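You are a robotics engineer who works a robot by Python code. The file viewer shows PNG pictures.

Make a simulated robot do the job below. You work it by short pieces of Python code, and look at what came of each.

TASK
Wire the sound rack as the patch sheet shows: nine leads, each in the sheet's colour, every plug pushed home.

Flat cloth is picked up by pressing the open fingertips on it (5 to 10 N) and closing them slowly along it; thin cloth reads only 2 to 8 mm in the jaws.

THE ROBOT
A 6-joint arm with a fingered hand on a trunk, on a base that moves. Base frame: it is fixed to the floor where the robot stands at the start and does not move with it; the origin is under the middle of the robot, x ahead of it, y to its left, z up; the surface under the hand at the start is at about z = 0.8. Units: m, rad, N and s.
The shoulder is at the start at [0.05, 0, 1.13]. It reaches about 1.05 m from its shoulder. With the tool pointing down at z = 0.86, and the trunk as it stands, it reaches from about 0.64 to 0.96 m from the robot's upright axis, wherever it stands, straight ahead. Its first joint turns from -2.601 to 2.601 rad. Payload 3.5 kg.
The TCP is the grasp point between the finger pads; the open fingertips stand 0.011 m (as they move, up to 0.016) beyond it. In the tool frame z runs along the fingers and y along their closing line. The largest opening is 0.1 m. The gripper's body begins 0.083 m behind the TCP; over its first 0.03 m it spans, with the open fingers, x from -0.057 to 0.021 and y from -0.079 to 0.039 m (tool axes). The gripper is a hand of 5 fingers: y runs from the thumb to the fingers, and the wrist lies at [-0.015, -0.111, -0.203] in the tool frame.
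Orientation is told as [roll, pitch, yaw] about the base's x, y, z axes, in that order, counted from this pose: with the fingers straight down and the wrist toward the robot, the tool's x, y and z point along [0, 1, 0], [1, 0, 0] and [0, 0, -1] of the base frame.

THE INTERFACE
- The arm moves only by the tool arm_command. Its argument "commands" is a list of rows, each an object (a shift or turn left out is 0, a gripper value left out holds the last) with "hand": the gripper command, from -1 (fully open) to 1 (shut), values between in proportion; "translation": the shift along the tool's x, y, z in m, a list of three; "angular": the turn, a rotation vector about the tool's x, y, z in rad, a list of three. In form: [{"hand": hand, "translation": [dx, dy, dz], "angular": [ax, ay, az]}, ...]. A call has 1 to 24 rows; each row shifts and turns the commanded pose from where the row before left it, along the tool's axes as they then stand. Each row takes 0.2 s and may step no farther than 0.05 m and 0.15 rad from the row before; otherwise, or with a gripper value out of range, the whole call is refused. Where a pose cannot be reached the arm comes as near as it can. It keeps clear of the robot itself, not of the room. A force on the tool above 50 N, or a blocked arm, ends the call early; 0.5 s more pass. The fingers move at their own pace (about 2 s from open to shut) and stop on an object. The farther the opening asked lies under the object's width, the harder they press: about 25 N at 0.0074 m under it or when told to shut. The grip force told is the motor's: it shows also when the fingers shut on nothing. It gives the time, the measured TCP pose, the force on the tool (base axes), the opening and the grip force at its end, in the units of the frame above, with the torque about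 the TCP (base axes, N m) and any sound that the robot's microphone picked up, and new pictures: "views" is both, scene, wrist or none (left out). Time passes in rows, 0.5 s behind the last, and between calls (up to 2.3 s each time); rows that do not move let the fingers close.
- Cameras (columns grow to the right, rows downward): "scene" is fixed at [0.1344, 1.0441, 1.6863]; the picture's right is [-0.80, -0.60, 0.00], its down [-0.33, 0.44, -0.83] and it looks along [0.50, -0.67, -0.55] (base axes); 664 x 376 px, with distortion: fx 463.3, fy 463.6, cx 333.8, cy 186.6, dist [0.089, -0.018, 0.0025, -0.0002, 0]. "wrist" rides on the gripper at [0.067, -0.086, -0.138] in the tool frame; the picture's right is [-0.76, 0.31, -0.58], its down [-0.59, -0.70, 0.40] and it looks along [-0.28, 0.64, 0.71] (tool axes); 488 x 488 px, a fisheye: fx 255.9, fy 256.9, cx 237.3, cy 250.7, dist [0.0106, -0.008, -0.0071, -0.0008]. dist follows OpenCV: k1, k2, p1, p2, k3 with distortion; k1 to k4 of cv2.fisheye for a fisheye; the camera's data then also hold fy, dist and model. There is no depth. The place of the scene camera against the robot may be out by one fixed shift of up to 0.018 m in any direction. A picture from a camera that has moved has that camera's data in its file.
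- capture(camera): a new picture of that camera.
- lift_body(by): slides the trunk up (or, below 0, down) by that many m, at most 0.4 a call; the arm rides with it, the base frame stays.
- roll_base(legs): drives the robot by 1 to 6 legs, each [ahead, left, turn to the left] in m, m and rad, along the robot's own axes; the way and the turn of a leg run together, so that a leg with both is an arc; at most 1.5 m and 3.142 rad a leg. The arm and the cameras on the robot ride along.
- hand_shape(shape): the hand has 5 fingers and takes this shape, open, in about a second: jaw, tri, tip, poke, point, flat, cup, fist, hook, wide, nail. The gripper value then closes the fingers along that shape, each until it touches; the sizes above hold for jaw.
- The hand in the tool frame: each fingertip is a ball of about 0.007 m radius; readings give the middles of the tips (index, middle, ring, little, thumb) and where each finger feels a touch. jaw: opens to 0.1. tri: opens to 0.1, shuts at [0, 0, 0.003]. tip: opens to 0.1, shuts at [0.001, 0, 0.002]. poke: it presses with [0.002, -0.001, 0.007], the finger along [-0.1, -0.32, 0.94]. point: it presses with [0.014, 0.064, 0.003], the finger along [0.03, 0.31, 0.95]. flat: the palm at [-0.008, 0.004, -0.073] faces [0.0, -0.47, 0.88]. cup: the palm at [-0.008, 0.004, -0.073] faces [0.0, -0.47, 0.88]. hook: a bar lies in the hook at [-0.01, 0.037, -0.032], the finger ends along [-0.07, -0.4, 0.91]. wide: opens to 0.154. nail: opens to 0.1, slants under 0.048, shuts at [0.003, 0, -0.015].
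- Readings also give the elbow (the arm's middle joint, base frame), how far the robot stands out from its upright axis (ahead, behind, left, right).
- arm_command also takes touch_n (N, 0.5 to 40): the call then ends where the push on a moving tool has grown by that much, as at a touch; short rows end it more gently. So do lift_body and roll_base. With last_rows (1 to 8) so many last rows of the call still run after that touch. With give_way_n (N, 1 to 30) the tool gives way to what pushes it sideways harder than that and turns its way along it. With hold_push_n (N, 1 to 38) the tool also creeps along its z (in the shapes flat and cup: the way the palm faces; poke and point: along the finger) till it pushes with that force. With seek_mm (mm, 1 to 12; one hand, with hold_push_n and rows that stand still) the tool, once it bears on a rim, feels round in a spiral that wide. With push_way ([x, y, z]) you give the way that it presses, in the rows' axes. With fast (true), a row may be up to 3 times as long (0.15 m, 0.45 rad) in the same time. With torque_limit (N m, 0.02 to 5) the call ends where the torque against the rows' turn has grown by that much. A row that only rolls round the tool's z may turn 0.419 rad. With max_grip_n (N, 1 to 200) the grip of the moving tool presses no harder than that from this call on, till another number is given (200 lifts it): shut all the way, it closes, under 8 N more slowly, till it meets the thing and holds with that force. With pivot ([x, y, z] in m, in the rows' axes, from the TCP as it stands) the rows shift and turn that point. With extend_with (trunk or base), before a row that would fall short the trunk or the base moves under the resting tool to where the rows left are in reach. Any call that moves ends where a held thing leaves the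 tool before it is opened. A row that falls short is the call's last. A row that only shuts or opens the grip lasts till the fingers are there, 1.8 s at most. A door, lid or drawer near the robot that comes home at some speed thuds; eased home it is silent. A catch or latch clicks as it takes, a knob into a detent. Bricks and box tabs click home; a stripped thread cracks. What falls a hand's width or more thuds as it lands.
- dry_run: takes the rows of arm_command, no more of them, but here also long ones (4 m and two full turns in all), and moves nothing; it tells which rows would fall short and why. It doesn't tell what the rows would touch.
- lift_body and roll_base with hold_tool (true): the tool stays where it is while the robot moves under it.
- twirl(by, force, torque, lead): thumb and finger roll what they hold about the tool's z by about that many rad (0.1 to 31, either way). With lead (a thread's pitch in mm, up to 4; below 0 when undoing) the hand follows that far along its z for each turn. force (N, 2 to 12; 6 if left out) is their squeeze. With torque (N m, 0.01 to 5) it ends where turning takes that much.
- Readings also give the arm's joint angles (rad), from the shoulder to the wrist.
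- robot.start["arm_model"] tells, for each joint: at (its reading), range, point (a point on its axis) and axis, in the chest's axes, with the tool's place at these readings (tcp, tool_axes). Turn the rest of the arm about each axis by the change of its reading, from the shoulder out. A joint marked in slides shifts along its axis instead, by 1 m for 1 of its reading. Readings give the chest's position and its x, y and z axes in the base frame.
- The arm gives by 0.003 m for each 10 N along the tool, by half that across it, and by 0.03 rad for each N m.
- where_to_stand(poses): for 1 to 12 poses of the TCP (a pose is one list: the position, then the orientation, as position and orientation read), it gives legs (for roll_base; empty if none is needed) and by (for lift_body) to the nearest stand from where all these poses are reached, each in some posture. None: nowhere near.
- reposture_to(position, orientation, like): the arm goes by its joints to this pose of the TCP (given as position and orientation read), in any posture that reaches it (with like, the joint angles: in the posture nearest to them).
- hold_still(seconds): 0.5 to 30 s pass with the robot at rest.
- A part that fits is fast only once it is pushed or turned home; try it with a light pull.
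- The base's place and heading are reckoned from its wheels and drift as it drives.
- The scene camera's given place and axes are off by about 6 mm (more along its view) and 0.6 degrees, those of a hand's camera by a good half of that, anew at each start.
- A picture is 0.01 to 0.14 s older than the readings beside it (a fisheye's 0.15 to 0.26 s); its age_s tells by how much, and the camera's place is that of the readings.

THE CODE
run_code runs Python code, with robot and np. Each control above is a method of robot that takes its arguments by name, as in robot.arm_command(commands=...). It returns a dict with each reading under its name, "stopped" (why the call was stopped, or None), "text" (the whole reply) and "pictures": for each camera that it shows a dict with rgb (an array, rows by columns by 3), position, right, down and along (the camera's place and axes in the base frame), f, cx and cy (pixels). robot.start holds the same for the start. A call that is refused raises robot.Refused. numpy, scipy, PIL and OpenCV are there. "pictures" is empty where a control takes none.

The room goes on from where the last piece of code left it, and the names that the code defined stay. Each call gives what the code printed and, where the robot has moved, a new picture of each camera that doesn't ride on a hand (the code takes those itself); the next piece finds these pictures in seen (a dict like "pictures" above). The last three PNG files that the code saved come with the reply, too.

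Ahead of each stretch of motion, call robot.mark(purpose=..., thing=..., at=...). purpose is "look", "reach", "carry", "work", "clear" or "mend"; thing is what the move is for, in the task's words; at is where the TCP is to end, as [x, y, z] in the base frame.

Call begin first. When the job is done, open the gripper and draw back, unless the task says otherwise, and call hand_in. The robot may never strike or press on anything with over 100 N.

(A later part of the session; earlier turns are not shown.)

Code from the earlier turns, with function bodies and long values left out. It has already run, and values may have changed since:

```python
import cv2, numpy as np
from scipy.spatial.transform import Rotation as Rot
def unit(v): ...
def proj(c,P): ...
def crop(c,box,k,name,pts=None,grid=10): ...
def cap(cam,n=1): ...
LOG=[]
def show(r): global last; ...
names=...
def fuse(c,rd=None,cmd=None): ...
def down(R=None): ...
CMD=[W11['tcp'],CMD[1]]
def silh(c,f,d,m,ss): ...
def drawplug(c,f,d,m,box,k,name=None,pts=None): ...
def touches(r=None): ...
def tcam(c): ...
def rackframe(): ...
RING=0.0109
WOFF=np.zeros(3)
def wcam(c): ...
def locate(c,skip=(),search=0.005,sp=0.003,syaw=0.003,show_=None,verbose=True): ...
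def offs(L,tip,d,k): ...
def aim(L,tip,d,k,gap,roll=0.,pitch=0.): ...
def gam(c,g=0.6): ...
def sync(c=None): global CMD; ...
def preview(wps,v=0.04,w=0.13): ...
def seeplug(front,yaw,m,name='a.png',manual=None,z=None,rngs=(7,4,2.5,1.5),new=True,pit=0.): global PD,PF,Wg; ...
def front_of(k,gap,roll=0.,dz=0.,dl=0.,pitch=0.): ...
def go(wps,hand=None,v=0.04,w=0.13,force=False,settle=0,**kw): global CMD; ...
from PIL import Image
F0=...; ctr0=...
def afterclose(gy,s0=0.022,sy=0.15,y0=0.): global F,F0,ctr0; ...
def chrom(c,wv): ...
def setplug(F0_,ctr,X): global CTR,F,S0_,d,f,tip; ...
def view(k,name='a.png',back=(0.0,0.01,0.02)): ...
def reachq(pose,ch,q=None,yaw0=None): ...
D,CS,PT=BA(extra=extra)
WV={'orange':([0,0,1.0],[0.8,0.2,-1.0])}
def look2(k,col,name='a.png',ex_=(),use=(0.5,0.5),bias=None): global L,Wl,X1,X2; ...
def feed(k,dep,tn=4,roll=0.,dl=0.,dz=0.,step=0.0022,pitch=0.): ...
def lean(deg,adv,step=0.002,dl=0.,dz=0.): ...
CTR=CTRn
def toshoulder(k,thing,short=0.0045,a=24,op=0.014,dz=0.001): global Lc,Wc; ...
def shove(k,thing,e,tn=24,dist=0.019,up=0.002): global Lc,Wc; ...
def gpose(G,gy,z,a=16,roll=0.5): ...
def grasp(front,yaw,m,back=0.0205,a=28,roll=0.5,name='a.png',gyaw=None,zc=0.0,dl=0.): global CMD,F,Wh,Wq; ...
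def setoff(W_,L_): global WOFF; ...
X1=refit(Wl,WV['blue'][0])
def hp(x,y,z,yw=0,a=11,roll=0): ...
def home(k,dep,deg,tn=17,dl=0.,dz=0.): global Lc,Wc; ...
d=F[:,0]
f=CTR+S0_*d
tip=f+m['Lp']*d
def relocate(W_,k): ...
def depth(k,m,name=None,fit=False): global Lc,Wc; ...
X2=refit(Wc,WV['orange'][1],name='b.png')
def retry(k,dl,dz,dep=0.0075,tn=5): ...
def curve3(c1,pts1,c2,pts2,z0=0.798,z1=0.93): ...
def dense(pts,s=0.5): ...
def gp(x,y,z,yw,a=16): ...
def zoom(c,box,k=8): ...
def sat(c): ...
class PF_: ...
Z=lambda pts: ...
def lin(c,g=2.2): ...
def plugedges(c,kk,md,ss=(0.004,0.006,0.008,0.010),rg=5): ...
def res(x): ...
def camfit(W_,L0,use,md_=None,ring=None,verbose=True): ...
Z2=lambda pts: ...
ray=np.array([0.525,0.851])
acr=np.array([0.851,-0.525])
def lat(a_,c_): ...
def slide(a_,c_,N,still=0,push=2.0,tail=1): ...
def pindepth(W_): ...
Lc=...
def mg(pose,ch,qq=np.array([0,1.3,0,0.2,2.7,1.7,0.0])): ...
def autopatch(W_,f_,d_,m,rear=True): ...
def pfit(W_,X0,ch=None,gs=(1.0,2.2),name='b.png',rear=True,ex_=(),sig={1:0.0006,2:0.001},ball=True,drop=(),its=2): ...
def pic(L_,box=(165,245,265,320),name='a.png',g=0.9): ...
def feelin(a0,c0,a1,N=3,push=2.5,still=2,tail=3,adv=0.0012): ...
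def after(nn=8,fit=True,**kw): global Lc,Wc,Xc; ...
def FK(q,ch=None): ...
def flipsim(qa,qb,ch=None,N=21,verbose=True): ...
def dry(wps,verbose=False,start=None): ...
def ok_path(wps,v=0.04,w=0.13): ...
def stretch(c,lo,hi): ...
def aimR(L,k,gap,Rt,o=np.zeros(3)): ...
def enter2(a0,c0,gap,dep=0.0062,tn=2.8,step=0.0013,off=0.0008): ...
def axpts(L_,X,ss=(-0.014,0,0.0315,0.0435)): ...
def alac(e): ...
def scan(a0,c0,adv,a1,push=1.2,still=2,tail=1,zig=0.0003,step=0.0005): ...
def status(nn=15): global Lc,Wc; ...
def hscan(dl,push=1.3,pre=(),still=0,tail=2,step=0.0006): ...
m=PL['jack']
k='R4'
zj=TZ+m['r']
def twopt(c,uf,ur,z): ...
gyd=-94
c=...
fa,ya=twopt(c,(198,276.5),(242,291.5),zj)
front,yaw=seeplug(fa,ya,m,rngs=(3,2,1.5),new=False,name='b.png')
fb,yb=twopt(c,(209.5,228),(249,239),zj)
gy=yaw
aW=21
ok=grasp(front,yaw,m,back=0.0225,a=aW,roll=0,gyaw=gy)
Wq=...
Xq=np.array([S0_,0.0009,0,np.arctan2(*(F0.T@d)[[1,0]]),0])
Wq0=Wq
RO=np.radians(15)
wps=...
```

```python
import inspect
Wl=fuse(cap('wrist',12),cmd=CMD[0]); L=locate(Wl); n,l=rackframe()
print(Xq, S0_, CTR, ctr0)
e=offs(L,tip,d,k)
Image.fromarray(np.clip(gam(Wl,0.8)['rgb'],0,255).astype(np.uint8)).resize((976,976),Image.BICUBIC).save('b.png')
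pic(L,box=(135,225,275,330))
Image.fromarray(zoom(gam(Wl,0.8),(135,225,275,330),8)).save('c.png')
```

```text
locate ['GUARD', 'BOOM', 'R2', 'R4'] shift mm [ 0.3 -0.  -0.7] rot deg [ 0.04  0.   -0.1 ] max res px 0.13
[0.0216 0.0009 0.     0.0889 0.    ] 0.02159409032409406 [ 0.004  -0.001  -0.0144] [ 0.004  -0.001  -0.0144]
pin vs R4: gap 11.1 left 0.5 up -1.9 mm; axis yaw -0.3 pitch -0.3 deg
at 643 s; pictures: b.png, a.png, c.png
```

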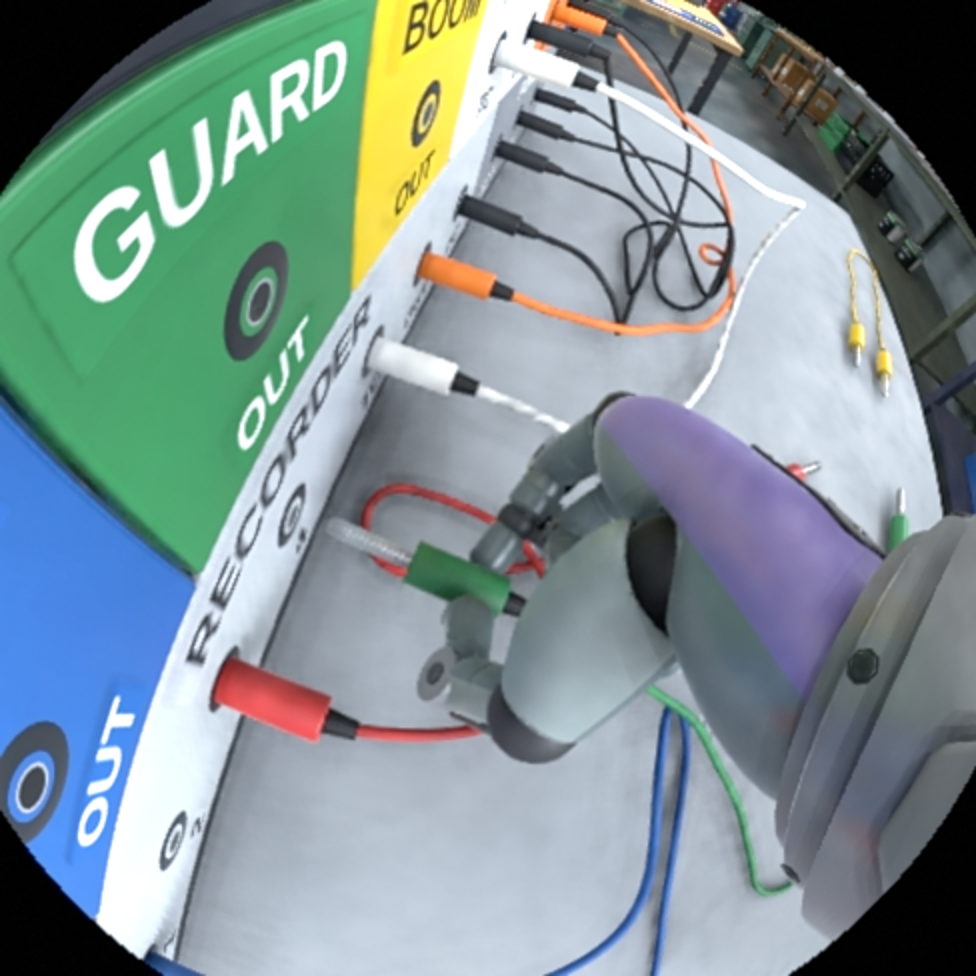

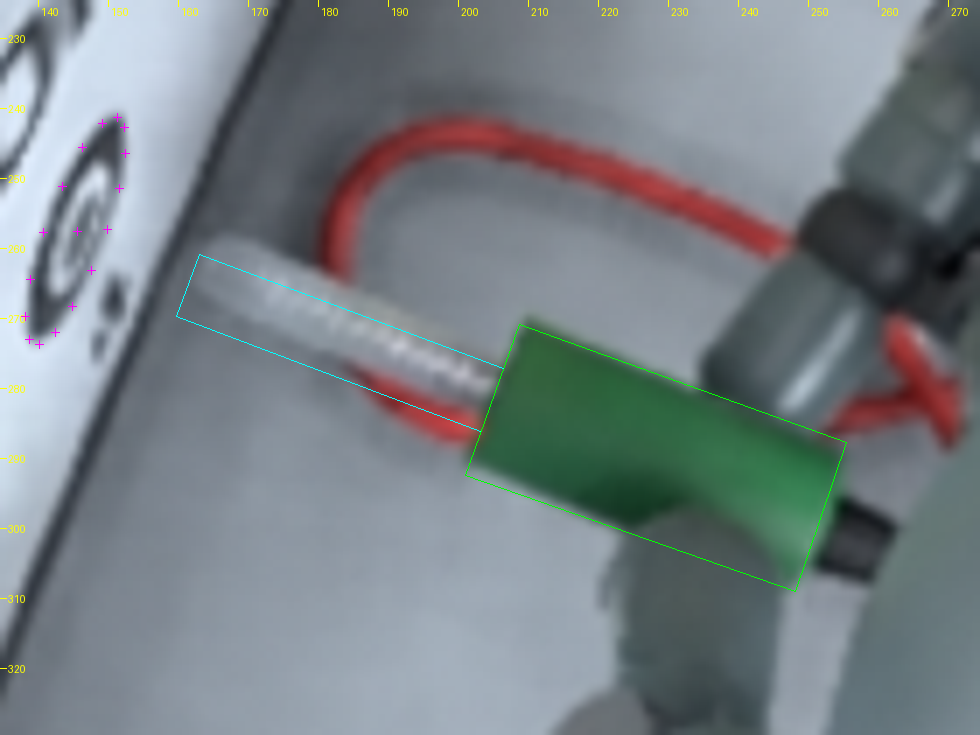

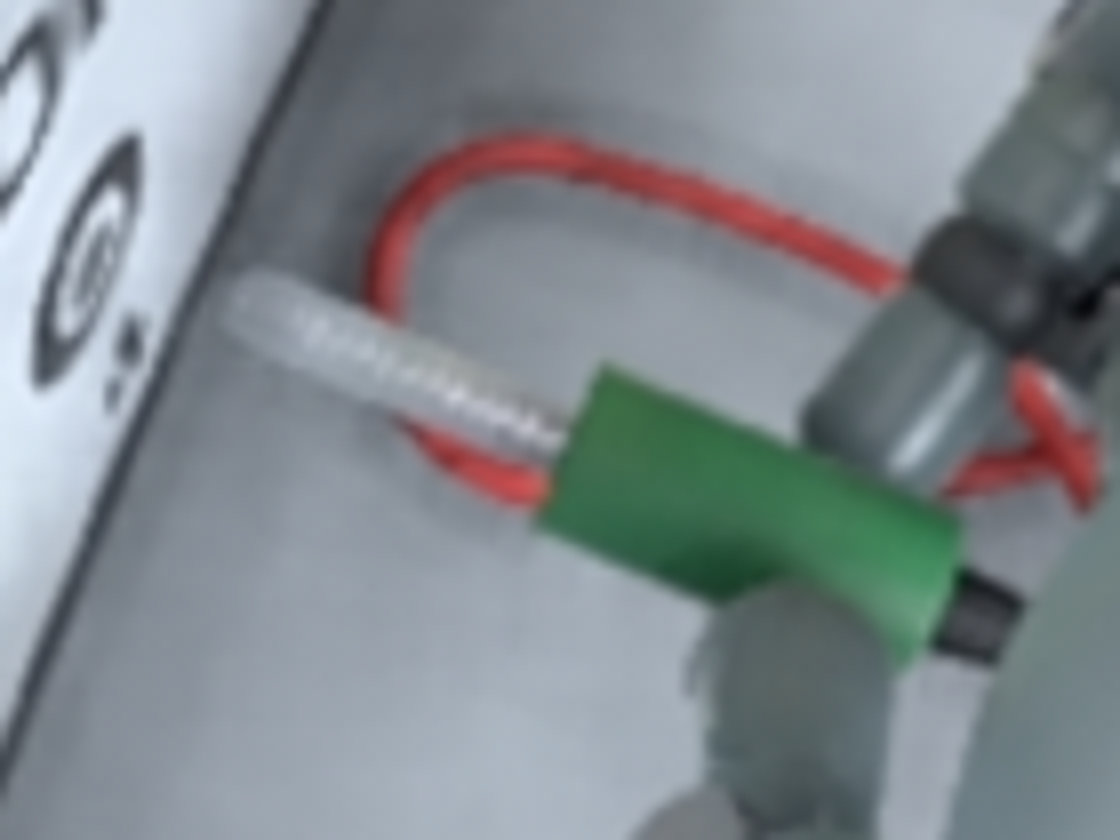

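```python
X0=np.array(Xq[:5])
res_=[]
for ch in ([0.5,0,0.5],[0,0,1.0],[-0.6,1.0,-0.4],None):
    print('ch',ch)
    try:
        res_+=pfit(Wl,X0,ch=ch,name='b.png' if ch==[0,0,1.0] else None)
    except Exception as e: print('ERR',e)
e=look2(k,'green')
print(X1,X2)
```

```text
ch [0.5, 0, 0.5]
s 21.8 left 0.3 up -1.5 yaw 2.1±0.6 pitch 2.0±1.0 r 7.20 L 31.70 sg 0.92 sh 0.30 Lp 29.50 rp 3.00 rms 3.04
    g 1.0 tip left 2.2 up 0.2
s 21.9 left 1.4 up 0.0 yaw 2.0±0.5 pitch 2.6±0.9 r 7.20 L 31.70 sg 0.82 sh 0.30 Lp 29.50 rp 3.00 rms 2.15
    g 2.2 tip left 3.3 up 2.4
ch [0, 0, 1.0]
s 21.6 left 0.4 up -1.7 yaw 0.7±0.9 pitch 0.3±1.3 r 7.20 L 31.70 sg 0.91 sh 0.30 Lp 29.50 rp 3.00 rms 3.45
    g 1.0 tip left 1.0 up -1.4
s 21.9 left 1.0 up -0.5 yaw 2.1±0.5 pitch 2.8±1.0 r 7.20 L 31.70 sg 0.84 sh 0.30 Lp 29.50 rp 3.00 rms 2.57
    g 2.2 tip left 2.9 up 2.0
ch [-0.6, 1.0, -0.4]
s 21.9 left 1.1 up -0.7 yaw 2.2±0.7 pitch 1.2±0.9 r 7.20 L 31.70 sg 1.71 sh 0.30 Lp 29.50 rp 3.00 rms 1.31
    g 1.0 tip left 3.0 up 0.4
s 21.3 left 1.2 up -0.0 yaw 1.0±0.6 pitch -5.7±1.0 r 7.20 L 31.70 sg 0.75 sh 0.30 Lp 29.50 rp 3.00 rms 1.43
    g 2.2 tip left 2.1 up -5.0
ch None
s 21.9 left 0.6 up -1.2 yaw 2.2±0.7 pitch 2.4±1.1 r 7.20 L 31.70 sg 0.87 sh 0.30 Lp 29.50 rp 3.00 rms 3.01
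    g 1.0 tip left 2.6 up 1.0
s 21.9 left 1.1 up -0.5 yaw 1.4±0.5 pitch 1.3±0.8 r 7.20 L 31.70 sg 0.77 sh 0.30 Lp 29.50 rp 3.00 rms 2.29
    g 2.2 tip left 2.3 up 0.7
locate ['GUARD', 'BOOM', 'R2', 'R4'] shift mm [ 0.2  0.  -0.7] rot deg [ 0.02 -0.01 -0.09] max res px 0.17
fit: front 21.5 mm ahead, off left/up 0.8 -0.6 mm, yaw -0.1 pitch 5.8 deg, rms 0.16 px
s 21.7 left 0.2 up -1.6 yaw 2.7±0.2 pitch 1.8±0.3 r 7.08 L 31.60 sg 0.87 sh 0.30 Lp 29.50 rp 3.00 rms 3.08
s 21.6 left 0.6 up -0.7 yaw 4.2±0.2 pitch 1.6±0.3 r 7.16 L 31.16 sg 2.14 sh 0.30 Lp 29.50 rp 3.00 rms 1.76
tip line 1.6
pin vs R4: gap 11.1 left -1.5 up -2.1 mm; axis yaw -2.3 pitch 0.9 deg
[ 0.0217  0.0002 -0.0016  0.0474  0.0313  0.0071  0.0316  0.8652  0.3     0.0295  0.003 ] [ 0.0216  0.0006 -0.0007  0.0728  0.0287  0.0072  0.0312  2.1352  0.3     0.0295  0.003 ]
at 643 s; pictures: b.png, a.png
```

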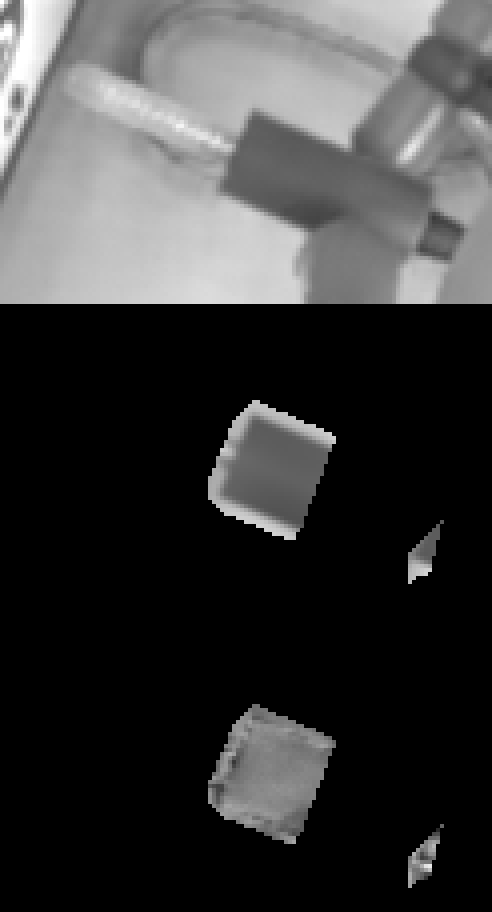

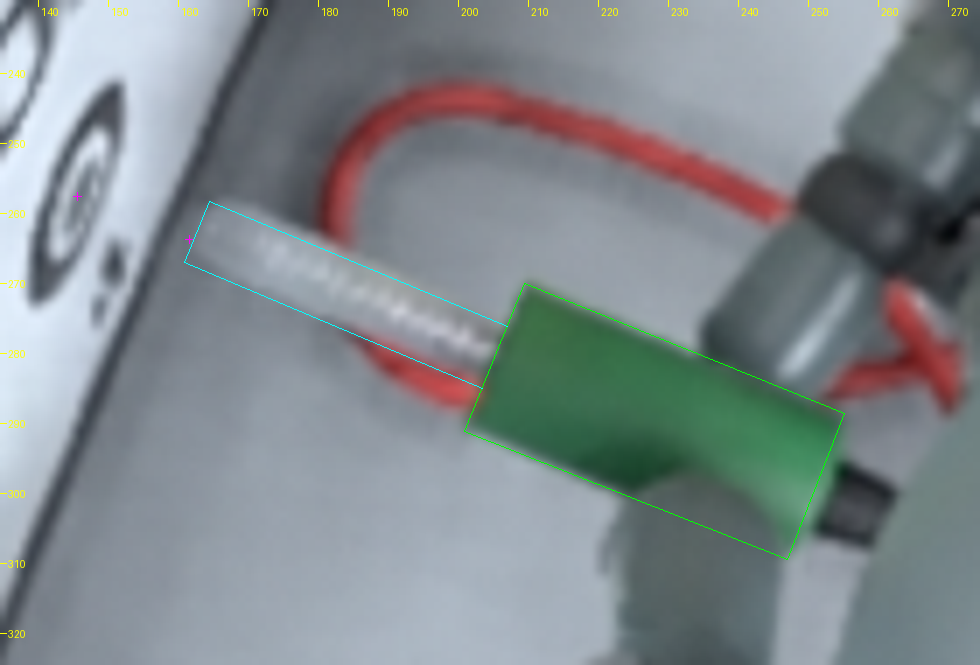

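```python
print(ray,acr)
X=np.array([0.0218,0.0009,-0.0004,np.radians(2.3),np.radians(1.8)])
setplug(F0,ctr0,X); e=offs(L,tip,d,k)
pic(L,box=(150,245,265,320),g=0.8)
# profile across the pin
c=tcam(Wl)
from scipy.ndimage import map_coordinates
for s in (0.004,0.012,0.02,0.025):
    a,b=silh(c,f+m['Lp']*d,d,dict(m,r=m['rp']),np.array([m['Lp']-s]))
    ua,ub=proj(c,a)[0],proj(c,b)[0]; mid=(ua+ub)/2; t=unit(ub-ua); tt=np.array([-t[1],t[0]])
    xs=np.arange(-8,8.1,1.0)
    pr=np.mean([[map_coordinates(c['rgb'][...,ch_],[(mid[1]+xs*t[1]+o*tt[1]),(mid[0]+xs*t[0]+o*tt[0])],order=1) for ch_ in (0,2)] for o in (-1.5,0,1.5)],0)
    print(s,mid.round(1),'half w %.1f'%(np.linalg.norm(ub-ua)/2),t.round(2)); print('  R',pr[0].round(0)); print('  B',pr[1].round(0))
```

```text
[0.525 0.851] [ 0.851 -0.525]
pin vs R4: gap 10.9 left -2.2 up -1.4 mm; axis yaw -3.5 pitch 0.7 deg
0.004 [199.2 277.4] half w 4.8 [ 0.39 -0.92]
  R [106. 106.  95.  84.  75.  70.  74.  91. 105.  98.  82.  75.  76.  78.  78.  78.  78.]
  B [ 38.  36.  38.  52.  66.  74.  83. 100. 113. 105.  88.  81.  83.  87.  89.  90.  90.]
0.012 [187.6 272.3] half w 4.8 [ 0.4  -0.92]
  R [ 68.  63.  58.  68.  81.  84.  84.  90. 100. 100.  93.  88.  86.  77.  68.  66.  67.]
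  B [ 72.  59.  49.  62.  83.  93.  95. 101. 109. 107.  99.  93.  92.  84.  77.  77.  78.]
0.02 [176.1 267.2] half w 4.7 [ 0.4  -0.92]
  R [68. 67. 68. 73. 82. 86. 89. 94. 98. 98. 93. 89. 82. 63. 41. 36. 38.]
  B [ 79.  78.  80.  86.  96. 102. 105. 109. 113. 112. 107. 101.  92.  69.  42.  31.  29.]
0.025 [169.  264.1] half w 4.7 [ 0.4  -0.92]
  R [63. 63. 63. 67. 74. 75. 74. 76. 79. 80. 79. 77. 76. 65. 52. 49. 49.]
  B [74. 74. 74. 79. 86. 88. 87. 88. 91. 92. 91. 90. 87. 75. 62. 57. 57.]
at 643 s; pictures: a.png
```

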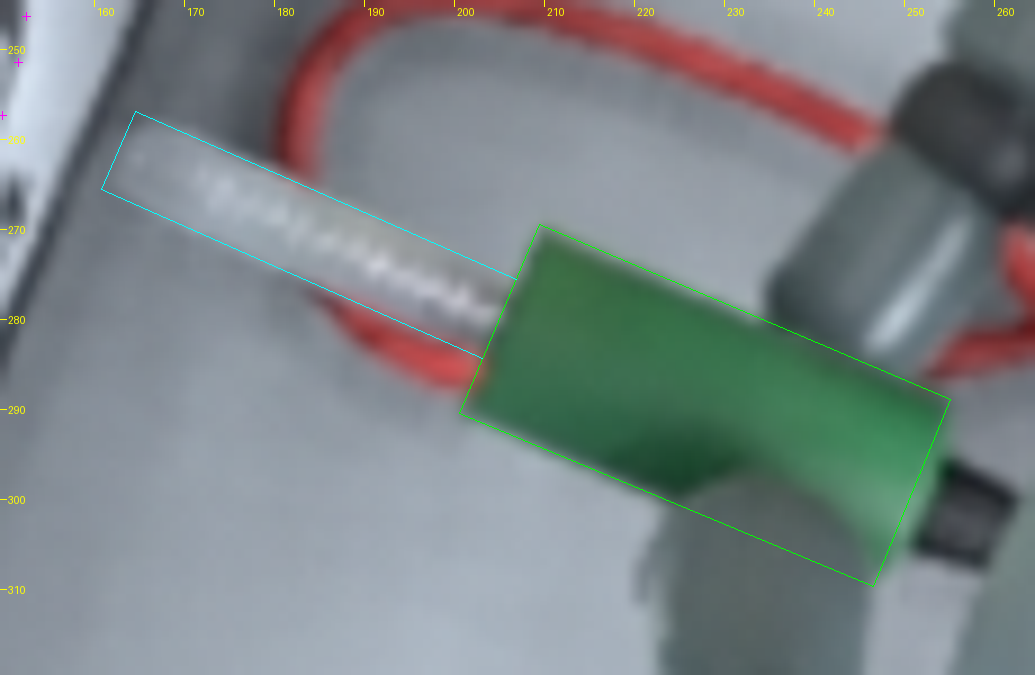

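```python
tgt=aim(L,tip,d,k,-0.012,RO)
robot.mark(purpose='work',thing='green lead: plug into RECORDER IN 4',at=[float(x) for x in tgt[0]])
dep=feed(k,0.012,tn=4,roll=RO)
pic(Lc,box=(135,225,275,330)); print(dep)
```

```text
t 645.0 stop: stopped in row 6: the force on the tool changed by as much as was asked; the commanded pose now lies on the row's line, as far along as the tool got | p [0.9505, 0.1978, 0.8372] o [0.32, 0.265, -1.579] F [0.9, -0.2, -0.2] T [0.01, -0.03, 0.0] open 0.0076 grip 7.9 
   q [0.386, 1.351, 0.0, 0.257, -0.321, -0.972, 1.457] chest [0.1591, 0.5348, 1.2079]
   >> touch: [[0.0031, 0.0076, -0.0133], -, -, -, [0.0037, -0.0053, -0.0134]]
   >> joints allow a turn about the tool's z of: [0.698, -2.443]
   >> stopped in row 6: the force on the tool changed by as much as was asked; the commanded pose now lies on the row's line, as far along as the tool got
pin vs R4: gap -0.8 left -1.2 up -0.7 mm; axis yaw 0.3 pitch -0.0 deg
0.0008032354937871865
at 645 s; pictures: scene, a.png
```

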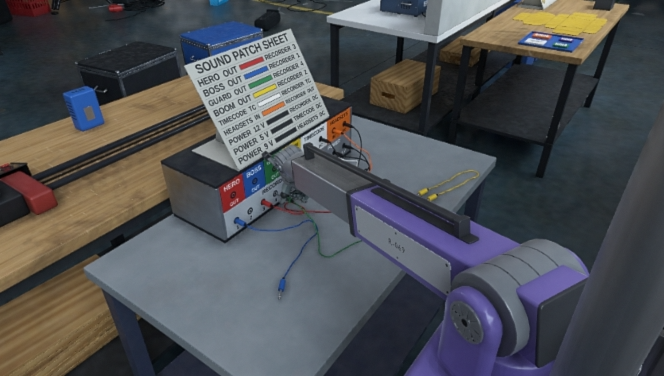

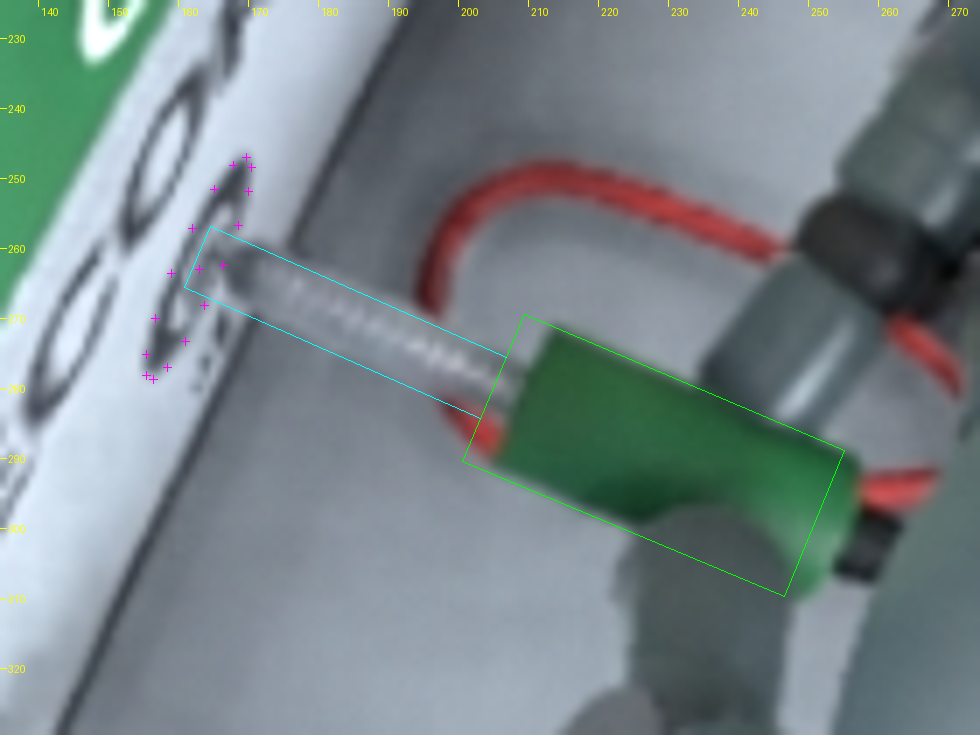

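```python
Wc=fuse(cap('wrist',15),cmd=CMD[0]); Lc=relocate(Wc,k); print(Lc['obs'])
r=robot.hold_still(seconds=0.5) if False else None
print(last['fingertips'])
X0=np.array([0.019,0.0009,-0.0004,np.radians(2.3),np.radians(1.8)])
res_=[]
for ch in ([0.5,0,0.5],[0,0,1.0],None):
    print('ch',ch)
    res_+=pfit(Wc,X0,ch=ch,name=None,sig={1:0.001,2:0.002})
Xm=np.mean(res_,0); setplug(F0,ctr0,Xm); e=offs(Lc,tip,d,k); pic(Lc,box=(150,240,270,320),g=0.8)
Image.fromarray(zoom(gam(Wc,0.8),(145,235,205,295),16)).save('b.png')
```

```text
[('GUARD', array([162.7844, 160.9217])), ('BOOM', array([244.3972,  65.4912])), ('R2', array([ 94.0787, 421.2247]))]
[[0.0047, 0.0107, -0.0155], [-0.0079, -0.0154, -0.0488], [-0.0227, -0.019, -0.0554], [-0.0321, -0.0174, -0.0615], [0.0033, -0.0115, -0.0164]]
ch [0.5, 0, 0.5]
s 19.6 left -1.3 up -3.8 yaw 1.8±1.0 pitch 2.9±1.6 r 7.20 L 31.70 sg 0.97 sh 0.30 Lp 29.50 rp 3.00 rms 3.52
    g 1.0 tip left 0.2 up -1.3
s 20.0 left 0.0 up -1.5 yaw 3.0±1.1 pitch 4.5±1.7 r 7.20 L 31.70 sg 0.92 sh 0.30 Lp 29.50 rp 3.00 rms 2.83
    g 2.2 tip left 2.6 up 2.4
ch [0, 0, 1.0]
s 19.5 left -1.0 up -3.3 yaw 0.7±0.7 pitch 1.7±1.1 r 7.20 L 31.70 sg 0.79 sh 0.30 Lp 29.50 rp 3.00 rms 4.42
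    g 1.0 tip left -0.4 up -1.8
s 19.6 left -0.7 up -2.5 yaw 1.4±0.6 pitch 2.4±0.8 r 7.20 L 31.70 sg 0.73 sh 0.30 Lp 29.50 rp 3.00 rms 2.97
    g 2.2 tip left 0.5 up -0.5
ch None
s 19.4 left -0.8 up -2.8 yaw 0.3±0.7 pitch 0.3±1.1 r 7.20 L 31.70 sg 0.82 sh 0.30 Lp 29.50 rp 3.00 rms 3.41
    g 1.0 tip left -0.5 up -2.5
s 19.8 left -0.1 up -1.6 yaw 2.1±0.9 pitch 3.3±1.2 r 7.20 L 31.70 sg 0.80 sh 0.30 Lp 29.50 rp 3.00 rms 2.51
    g 2.2 tip left 1.8 up 1.2
pin vs R4: gap 1.5 left -2.9 up -2.8 mm; axis yaw -0.6 pitch 0.5 deg
at 645 s; pictures: a.png, b.png
```

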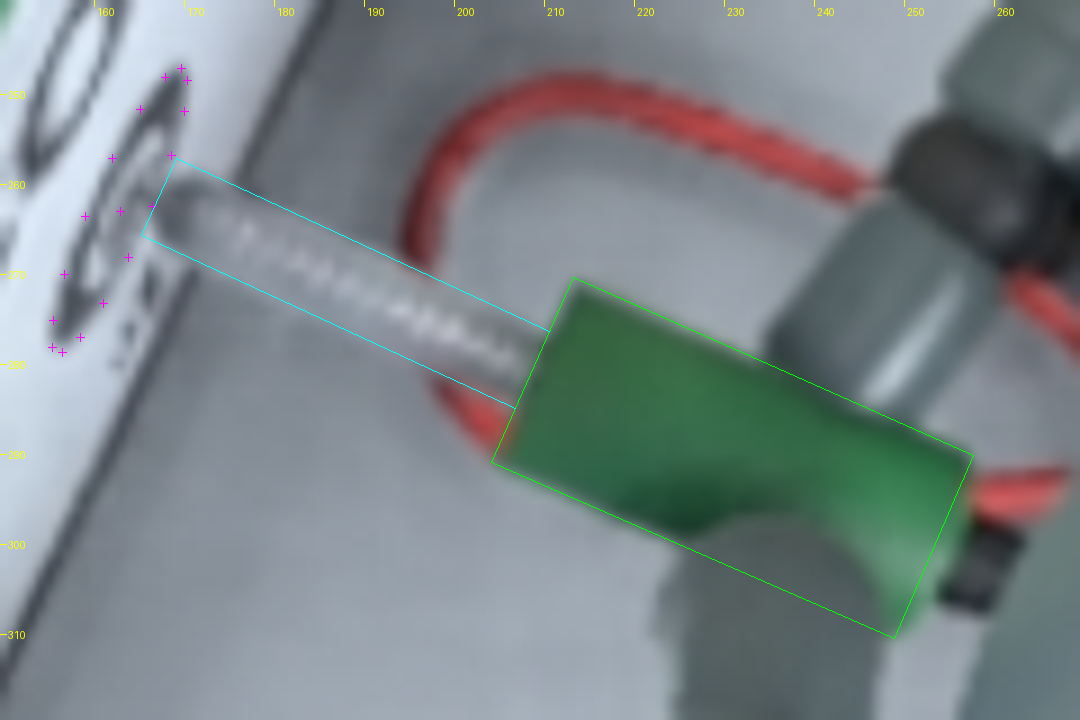

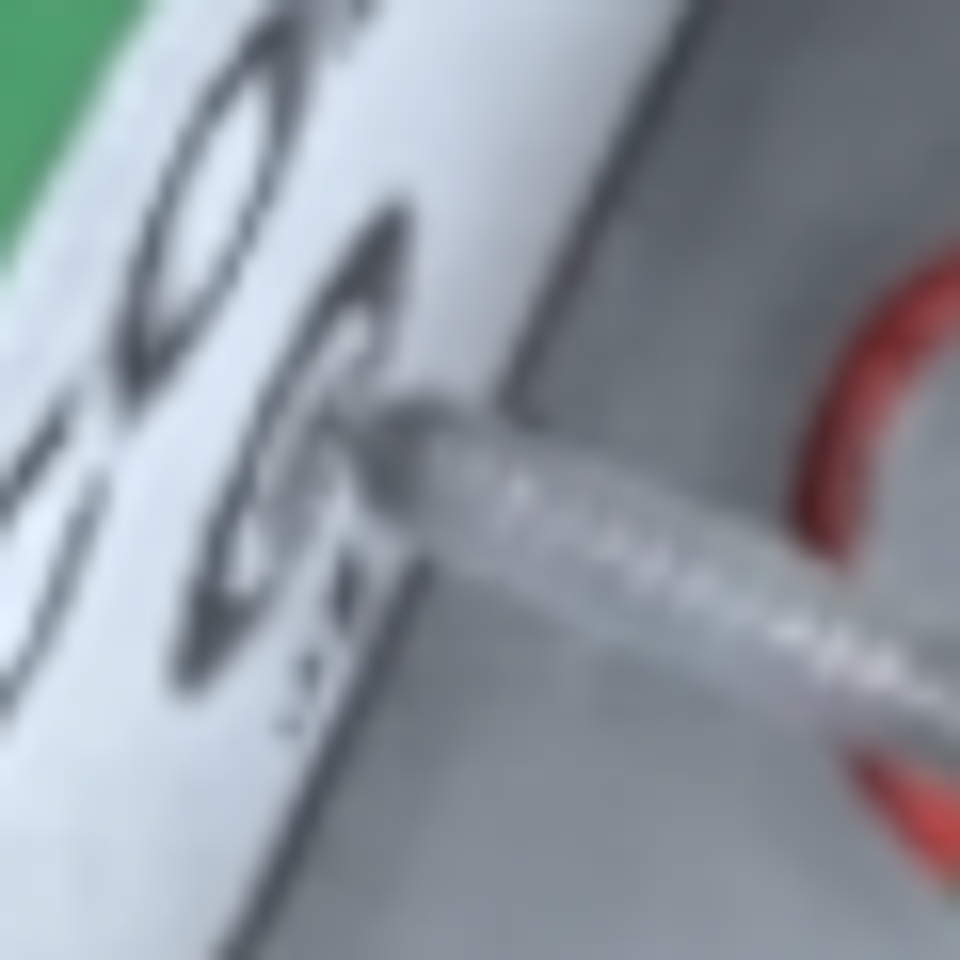

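```python
import re
def tl(r):
    t=[x for x in r['text'].split('\n') if x.startswith('touch')]
    return t[0] if t else ''
for r in LOG[-9:]:
    print(r['time'],r['opening'],r['finger_force'],r['contact_force'],np.array(r['fingertips'])[[0,4]].tolist(),tl(r), r['stopped'])
print()
for i,r in enumerate(LOG):
    if 'snap' in r['text']:
        for rr in LOG[i-2:i+1]:
            print(i,rr['time'],rr['opening'],rr['finger_force'],rr['contact_force'],np.array(rr['fingertips'])[[0,4]].tolist(),tl(rr))
        print()
print(F0, RING)
```

```text
627.4 0.0001 20.2 [-7.4, -1.4, 0.7] [[0.0044, 0.0061, -0.0173], [0.0016, -0.0092, -0.015]] touch: [[0.0066, 0.0024, -0.0115], -, -, -, [0.0034, -0.0037, -0.0125]] stopped in row 11: the force on the tool changed by as much as was asked; the commanded pose now lies on the row's line, as far along as the tool got
628.8 0.024 0.0 [0.2, 0.2, -0.3] [[0.0027, 0.0186, -0.0141], [0.0031, -0.0201, -0.0148]]  None
632.2 0.0237 0.1 [-0.7, 0.0, -0.7] [[0.0027, 0.0186, -0.0141], [0.0031, -0.0201, -0.0148]]  None
635.0 0.0237 0.0 [0.4, 0.2, -0.5] [[0.0027, 0.0186, -0.0141], [0.0031, -0.0201, -0.0148]]  None
636.3 0.0236 0.1 [-0.4, -0.5, 0.5] [[0.0027, 0.0186, -0.0141], [0.0031, -0.0201, -0.0148]] touch: [[-0.0027, 0.0183, -0.0072], -, -, -, -] None
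638.2 0.0107 2.9 [0.2, 0.2, 1.8] [[0.0044, 0.0115, -0.0153], [0.0025, -0.0143, -0.0161]] touch: [[0.0026, 0.0074, -0.0155], -, -, -, [0.0031, -0.0092, -0.0138]] None
639.2 0.0091 10.5 [1.2, 0.1, 3.9] [[0.0049, 0.0112, -0.015], [0.0038, -0.0133, -0.0158]] touch: [[0.0042, 0.0071, -0.0152], -, -, -, [0.0038, -0.0092, -0.0125]] None
643.1 0.0093 5.4 [0.5, 0.7, -0.5] [[0.0037, 0.0118, -0.0156], [0.0028, -0.013, -0.0149]] touch: [[0.0031, 0.0069, -0.0146], -, -, -, [0.0037, -0.0073, -0.0149]] None
645.0 0.0076 7.9 [0.9, -0.2, -0.2] [[0.0047, 0.0107, -0.0155], [0.0033, -0.0115, -0.0164]] touch: [[0.0031, 0.0076, -0.0133], -, -, -, [0.0037, -0.0053, -0.0134]] stopped in row 6: the force on the tool changed by as much as was asked; the commanded pose now lies on the row's line, as far along as the tool got

21 39.1 0.0037 15.3 [-4.6, 0.2, -0.1] [[0.0039, 0.0086, -0.0159], [0.002, -0.0107, -0.0151]] touch: [[0.003, 0.0062, -0.0121], -, -, -, [0.0035, -0.0044, -0.0096]]
21 39.7 0.0028 24.8 [-3.2, 2.0, 0.5] [[0.0039, 0.0086, -0.0159], [0.0029, -0.0104, -0.0147]] touch: [[0.0021, 0.006, -0.011], -, -, -, [0.0022, -0.005, -0.0092]]
21 41.3 0.0027 25.6 [-14.1, 3.2, 2.1] [[0.0039, 0.0086, -0.0159], [0.0012, -0.0104, -0.015]] touch: [[0.0008, 0.0059, -0.0113], -, -, -, [0.0016, -0.0047, -0.0094]]

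32 61.3 0.0013 25.0 [-0.1, -0.6, 0.3] [[0.0038, 0.0083, -0.0152], [0.0037, -0.0109, -0.0142]] touch: [[0.0032, 0.0047, -0.0121], -, -, -, [0.0027, -0.0064, -0.0104]]
32 63.2 0.0013 24.8 [1.3, 1.3, 1.3] [[0.0038, 0.0083, -0.0152], [0.0037, -0.0109, -0.0142]] touch: [[0.003, 0.005, -0.012], -, -, -, [0.0028, -0.0058, -0.0105]]
32 65.4 0.0013 24.7 [-3.1, 1.5, 2.2] [[0.0038, 0.0083, -0.0152], [0.0023, -0.0098, -0.0143]] touch: [[0.0023, 0.0054, -0.012], -, -, -, [0.0033, -0.0062, -0.0101]]

48 94.9 0.0007 24.9 [-3.5, -1.8, 1.7] [[0.0047, 0.0086, -0.0155], [0.0018, -0.0102, -0.0142]] touch: [[0.0042, 0.0069, -0.0112], -, -, -, [0.0012, -0.0053, -0.0091]]
48 97.3 0.0015 24.9 [-6.2, 0.2, 0.1] [[0.0038, 0.0082, -0.0147], [0.0022, -0.0104, -0.0146]] touch: [[0.0026, 0.005, -0.0098], -, -, -, [0.001, -0.006, -0.0091]]
48 109.3 0.0025 25.2 [-6.3, 0.0, -0.6] [[0.0038, 0.0082, -0.0147], [-0.0003, -0.0097, -0.0149]] touch: [[0.0015, 0.006, -0.0102], -, -, -, [-0.0007, -0.0054, -0.0105]]

87 182.0 0.0202 0.0 [-0.4, -0.2, 0.4] [[0.0031, 0.0172, -0.014], [0.0031, -0.0179, -0.0148]] 
87 184.1 0.0008 16.9 [-2.4, 0.5, 1.0] [[0.0051, 0.0057, -0.0171], [0.0024, -0.0098, -0.0143]] touch: [[0.005, 0.0028, -0.0161], -, -, -, [0.0052, -0.0052, -0.0124]]
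87 186.6 0.0 19.7 [-8.3, -1.5, 0.1] [[0.0051, 0.0057, -0.0171], [0.001, -0.0101, -0.015]] touch: [[0.0062, 0.0033, -0.0137], -, -, -, [0.0034, -0.0049, -0.0127]]

122 259.6 0.0002 19.4 [-6.4, -1.3, -2.4] [[0.0046, 0.0061, -0.0169], [0.0017, -0.0089, -0.0155]] touch: [[0.0055, 0.0037, -0.0108], -, -, -, [0.0042, -0.0039, -0.0118]]
122 260.2 0.0002 19.8 [-7.3, -1.5, -2.5] [[0.004, 0.0052, -0.0157], [0.0017, -0.0089, -0.0155]] touch: [[0.0055, 0.0027, -0.0111], -, -, -, [0.004, -0.0036, -0.0124]]
122 262.4 0.0002 19.8 [-5.0, -2.2, -1.7] [[0.004, 0.0052, -0.0157], [0.0017, -0.0089, -0.0155]] touch: [[0.0063, 0.0027, -0.0102], -, -, -, [0.004, -0.0043, -0.0121]]

150 313.1 0.0135 0.1 [1.0, -0.7, -0.5] [[0.0023, 0.0147, -0.0143], [0.0033, -0.0143, -0.0152]] 
150 313.6 0.0135 0.0 [0.2, 0.0, -0.2] [[0.0023, 0.0147, -0.0143], [0.0033, -0.0143, -0.0152]] 
150 316.8 0.0001 19.7 [-7.7, -1.5, 0.7] [[0.0054, 0.0058, -0.0161], [0.0021, -0.0087, -0.0143]] touch: [[0.0074, 0.0048, -0.0096], -, -, -, [0.0058, -0.0043, -0.0092]]

163 339.8 0.0081 24.5 [-2.8, -0.2, 0.0] [[0.004, 0.0108, -0.0157], [0.0022, -0.0119, -0.0154]] touch: [[0.0047, 0.0067, -0.013], -, -, -, [0.0034, -0.0074, -0.0134]]
163 341.0 0.0078 24.9 [-6.0, -1.6, -0.6] [[0.004, 0.0108, -0.0157], [0.0022, -0.0119, -0.0154]] touch: [[0.0045, 0.0069, -0.0151], -, -, -, [0.0017, -0.007, -0.0136]]
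163 343.6 0.0082 24.7 [-20.7, 0.2, 0.1] [[0.0043, 0.0114, -0.0156], [-0.0013, -0.0124, -0.0162]] touch: [[0.0029, 0.0071, -0.0149], -, -, -, [0.0006, -0.0072, -0.0142]]

175 367.3 0.0149 0.0 [-0.1, 0.2, 1.0] [[0.0034, 0.0152, -0.014], [0.0033, -0.0158, -0.0153]] 
175 369.1 0.0136 0.0 [-0.2, 0.5, -0.2] [[0.0034, 0.0152, -0.014], [0.0016, -0.015, -0.0149]] 
175 372.5 0.0006 19.7 [-7.7, -1.0, -0.4] [[0.0046, 0.0069, -0.0157], [0.0007, -0.0092, -0.0159]] touch: [[0.0053, 0.0029, -0.0141], -, -, -, [0.0021, -0.0032, -0.0151]]

191 410.4 0.0075 11.5 [0.7, -0.5, -0.4] [[0.0043, 0.0108, -0.0148], [0.0033, -0.0119, -0.0154]] touch: [[0.0028, 0.0074, -0.0138], -, -, -, [0.0035, -0.0072, -0.0127]]
191 413.0 0.0064 19.0 [1.8, 0.2, 0.6] [[0.0041, 0.0104, -0.0159], [0.0022, -0.0122, -0.0152]] touch: [[0.0033, 0.0074, -0.0145], -, -, -, [0.0019, -0.0072, -0.0137]]
191 416.4 0.0061 24.9 [-16.1, 2.2, 1.2] [[0.0046, 0.0103, -0.0151], [0.0003, -0.0113, -0.015]] touch: [[0.0041, 0.007, -0.0151], -, -, -, [0.0012, -0.0073, -0.0128]]

229 493.8 0.0143 0.1 [0.4, 0.0, 0.0] [[0.0039, 0.0153, -0.0139], [0.0036, -0.0145, -0.0149]] 
229 495.2 0.0133 0.1 [-0.7, 0.4, 0.7] [[0.0039, 0.0153, -0.0139], [0.0036, -0.0145, -0.0149]] 
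229 499.0 0.0003 19.6 [-8.6, -1.0, 0.0] [[0.0046, 0.0062, -0.0176], [0.0013, -0.0096, -0.0152]] touch: [[0.0061, 0.004, -0.0129], -, -, -, [0.0035, -0.0049, -0.0134]]

243 524.2 0.0155 0.1 [-0.2, 0.7, -0.5] [[0.0024, 0.0147, -0.0141], [0.0034, -0.0157, -0.0155]] 
243 525.4 0.0144 0.1 [0.3, 0.3, 0.1] [[0.0024, 0.0147, -0.0141], [0.0034, -0.0157, -0.0155]] 
243 529.1 0.0001 20.1 [-8.5, -0.2, 0.3] [[0.0051, 0.0056, -0.0177], [0.001, -0.0103, -0.0153]] touch: [[0.006, 0.0022, -0.0134], -, -, -, [0.0023, -0.005, -0.0132]]

289 622.9 0.0145 0.1 [0.2, 0.4, -0.3] [[0.0031, 0.0155, -0.0145], [0.0019, -0.0148, -0.0154]] 
289 624.3 0.0143 0.1 [0.2, -0.7, 0.1] [[0.0031, 0.0155, -0.0145], [0.0019, -0.0148, -0.0154]] 
289 627.4 0.0001 20.2 [-7.4, -1.4, 0.7] [[0.0044, 0.0061, -0.0173], [0.0016, -0.0092, -0.015]] touch: [[0.0066, 0.0024, -0.0115], -, -, -, [0.0034, -0.0037, -0.0125]]

[[ 0.9352  0.0016  0.354 ]
 [ 0.0033 -1.     -0.0043]
 [ 0.354   0.0052 -0.9352]] 0.0109
at 645 s; pictures: none, as the robot has not moved
```

```python
v_=Lc['position']-PT[k]; rayR=unit(np.array([v_@l,v_[2]])); print('ray',rayR,'incidence',np.degrees(np.arcsin(-unit(v_)@n)))
no=Rot.from_euler('z',-WOFF[2]).apply(n); lo=Rot.from_euler('z',-WOFF[2]).apply(l)
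def T_(v): return {'translation':[float(x) for x in CMD[1].T@v]}
sh=0.0030*lo+np.array([0,0,0.0028])-0.0005*no
robot.mark(purpose='work',thing='green lead: plug into RECORDER IN 4',at=[float(x) for x in CMD[0]+sh+0.012*no])
show(robot.arm_command(commands=[T_(sh*0.5),T_(sh*0.5)])); sync()
Wc=fuse(cap('wrist',15),cmd=CMD[0]); Lc=relocate(Wc,k); e=offs(Lc,tip,d,k); pic(Lc,box=(150,240,270,320),g=0.8)
Image.fromarray(zoom(gam(Wc,0.8),(145,235,205,295),16)).save('b.png')
```

```text
ray [0.2687 0.9632] incidence 10.572363002399058
t 645.6 stop: None | p [0.9496, 0.2006, 0.839] o [0.32, 0.263, -1.581] F [-0.5, 0.5, 0.0] T [0.0, 0.03, 0.01] open 0.007 grip 4.7 
   q [0.382, 1.354, 0.0, 0.255, -0.321, -0.977, 1.461] chest [0.159, 0.5348, 1.2079]
   >> touch: [[0.0027, 0.0081, -0.0142], -, -, -, [0.0021, -0.0054, -0.0133]]
   >> joints allow a turn about the tool's z of: [0.698, -2.443]
pin vs R4: gap 1.9 left -0.0 up -0.6 mm; axis yaw -0.6 pitch 0.5 deg
at 646 s; pictures: scene, a.png, b.png
```

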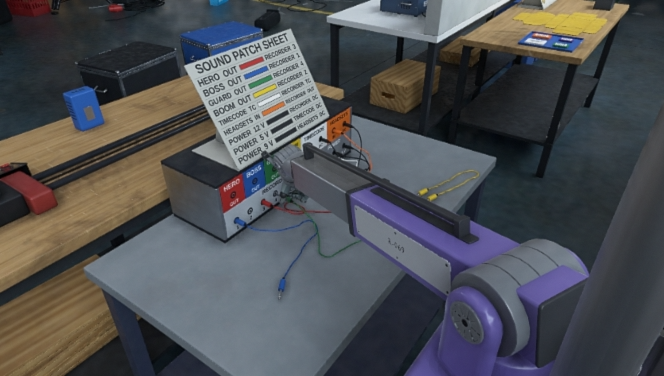

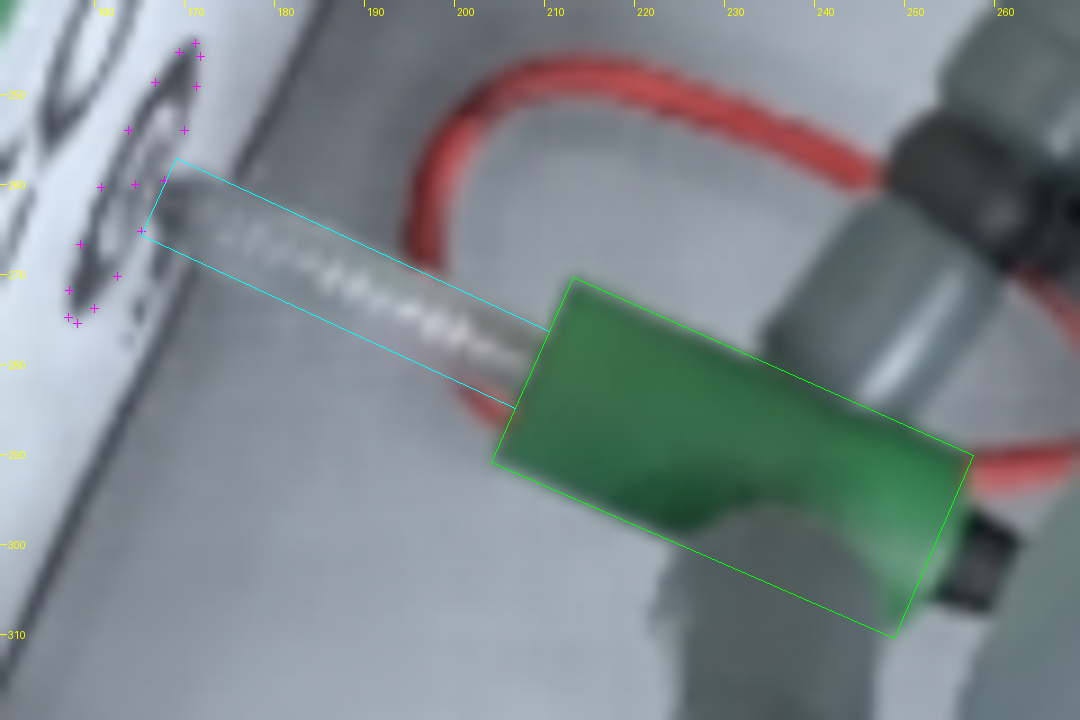

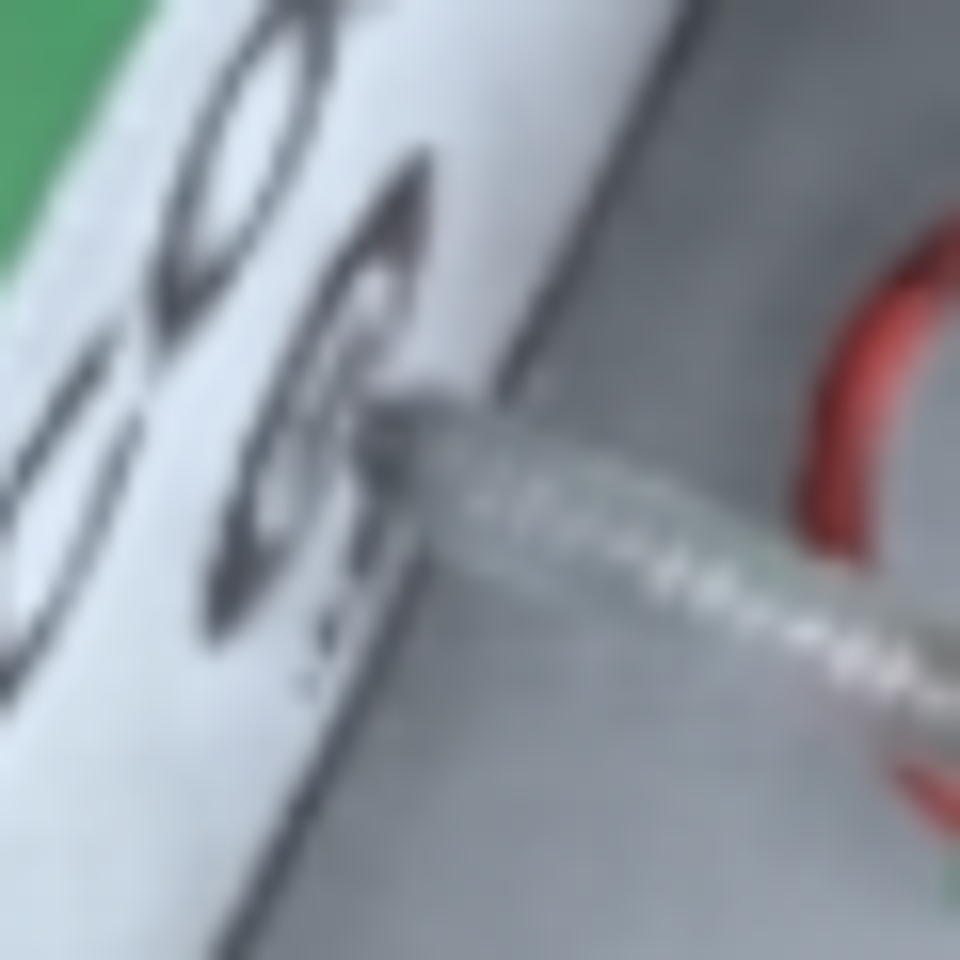

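```python
rows=[T_(np.array([0,0,0.0007])+0.0003*no)]+[T_(0.0008*no)]*7+[T_(0.0015*no)]*4
show(robot.arm_command(commands=rows,touch_n=2.6)); sync()
Wc=fuse(cap('wrist',10),cmd=CMD[0]); Lc=relocate(Wc,k); e=offs(Lc,tip,d,k); pic(Lc,box=(150,240,270,320),g=0.8)
```

```text
t 648.7 stop: None | p [0.9612, 0.2005, 0.838] o [0.322, 0.265, -1.581] F [-2.5, -0.1, 0.4] T [0.0, -0.05, -0.03] open 0.007 grip 7.7 
   q [0.375, 1.356, 0.0, 0.265, -0.323, -0.981, 1.466] chest [0.1587, 0.5348, 1.2079]
   >> touch: [[0.0034, 0.0079, -0.0135], -, -, -, [0.0031, -0.0062, -0.0129]]
   >> joints allow a turn about the tool's z of: [0.698, -2.443]
pin vs R4: gap -9.8 left -0.3 up -0.3 mm; axis yaw -0.7 pitch 0.6 deg
at 649 s; pictures: scene, a.png
```

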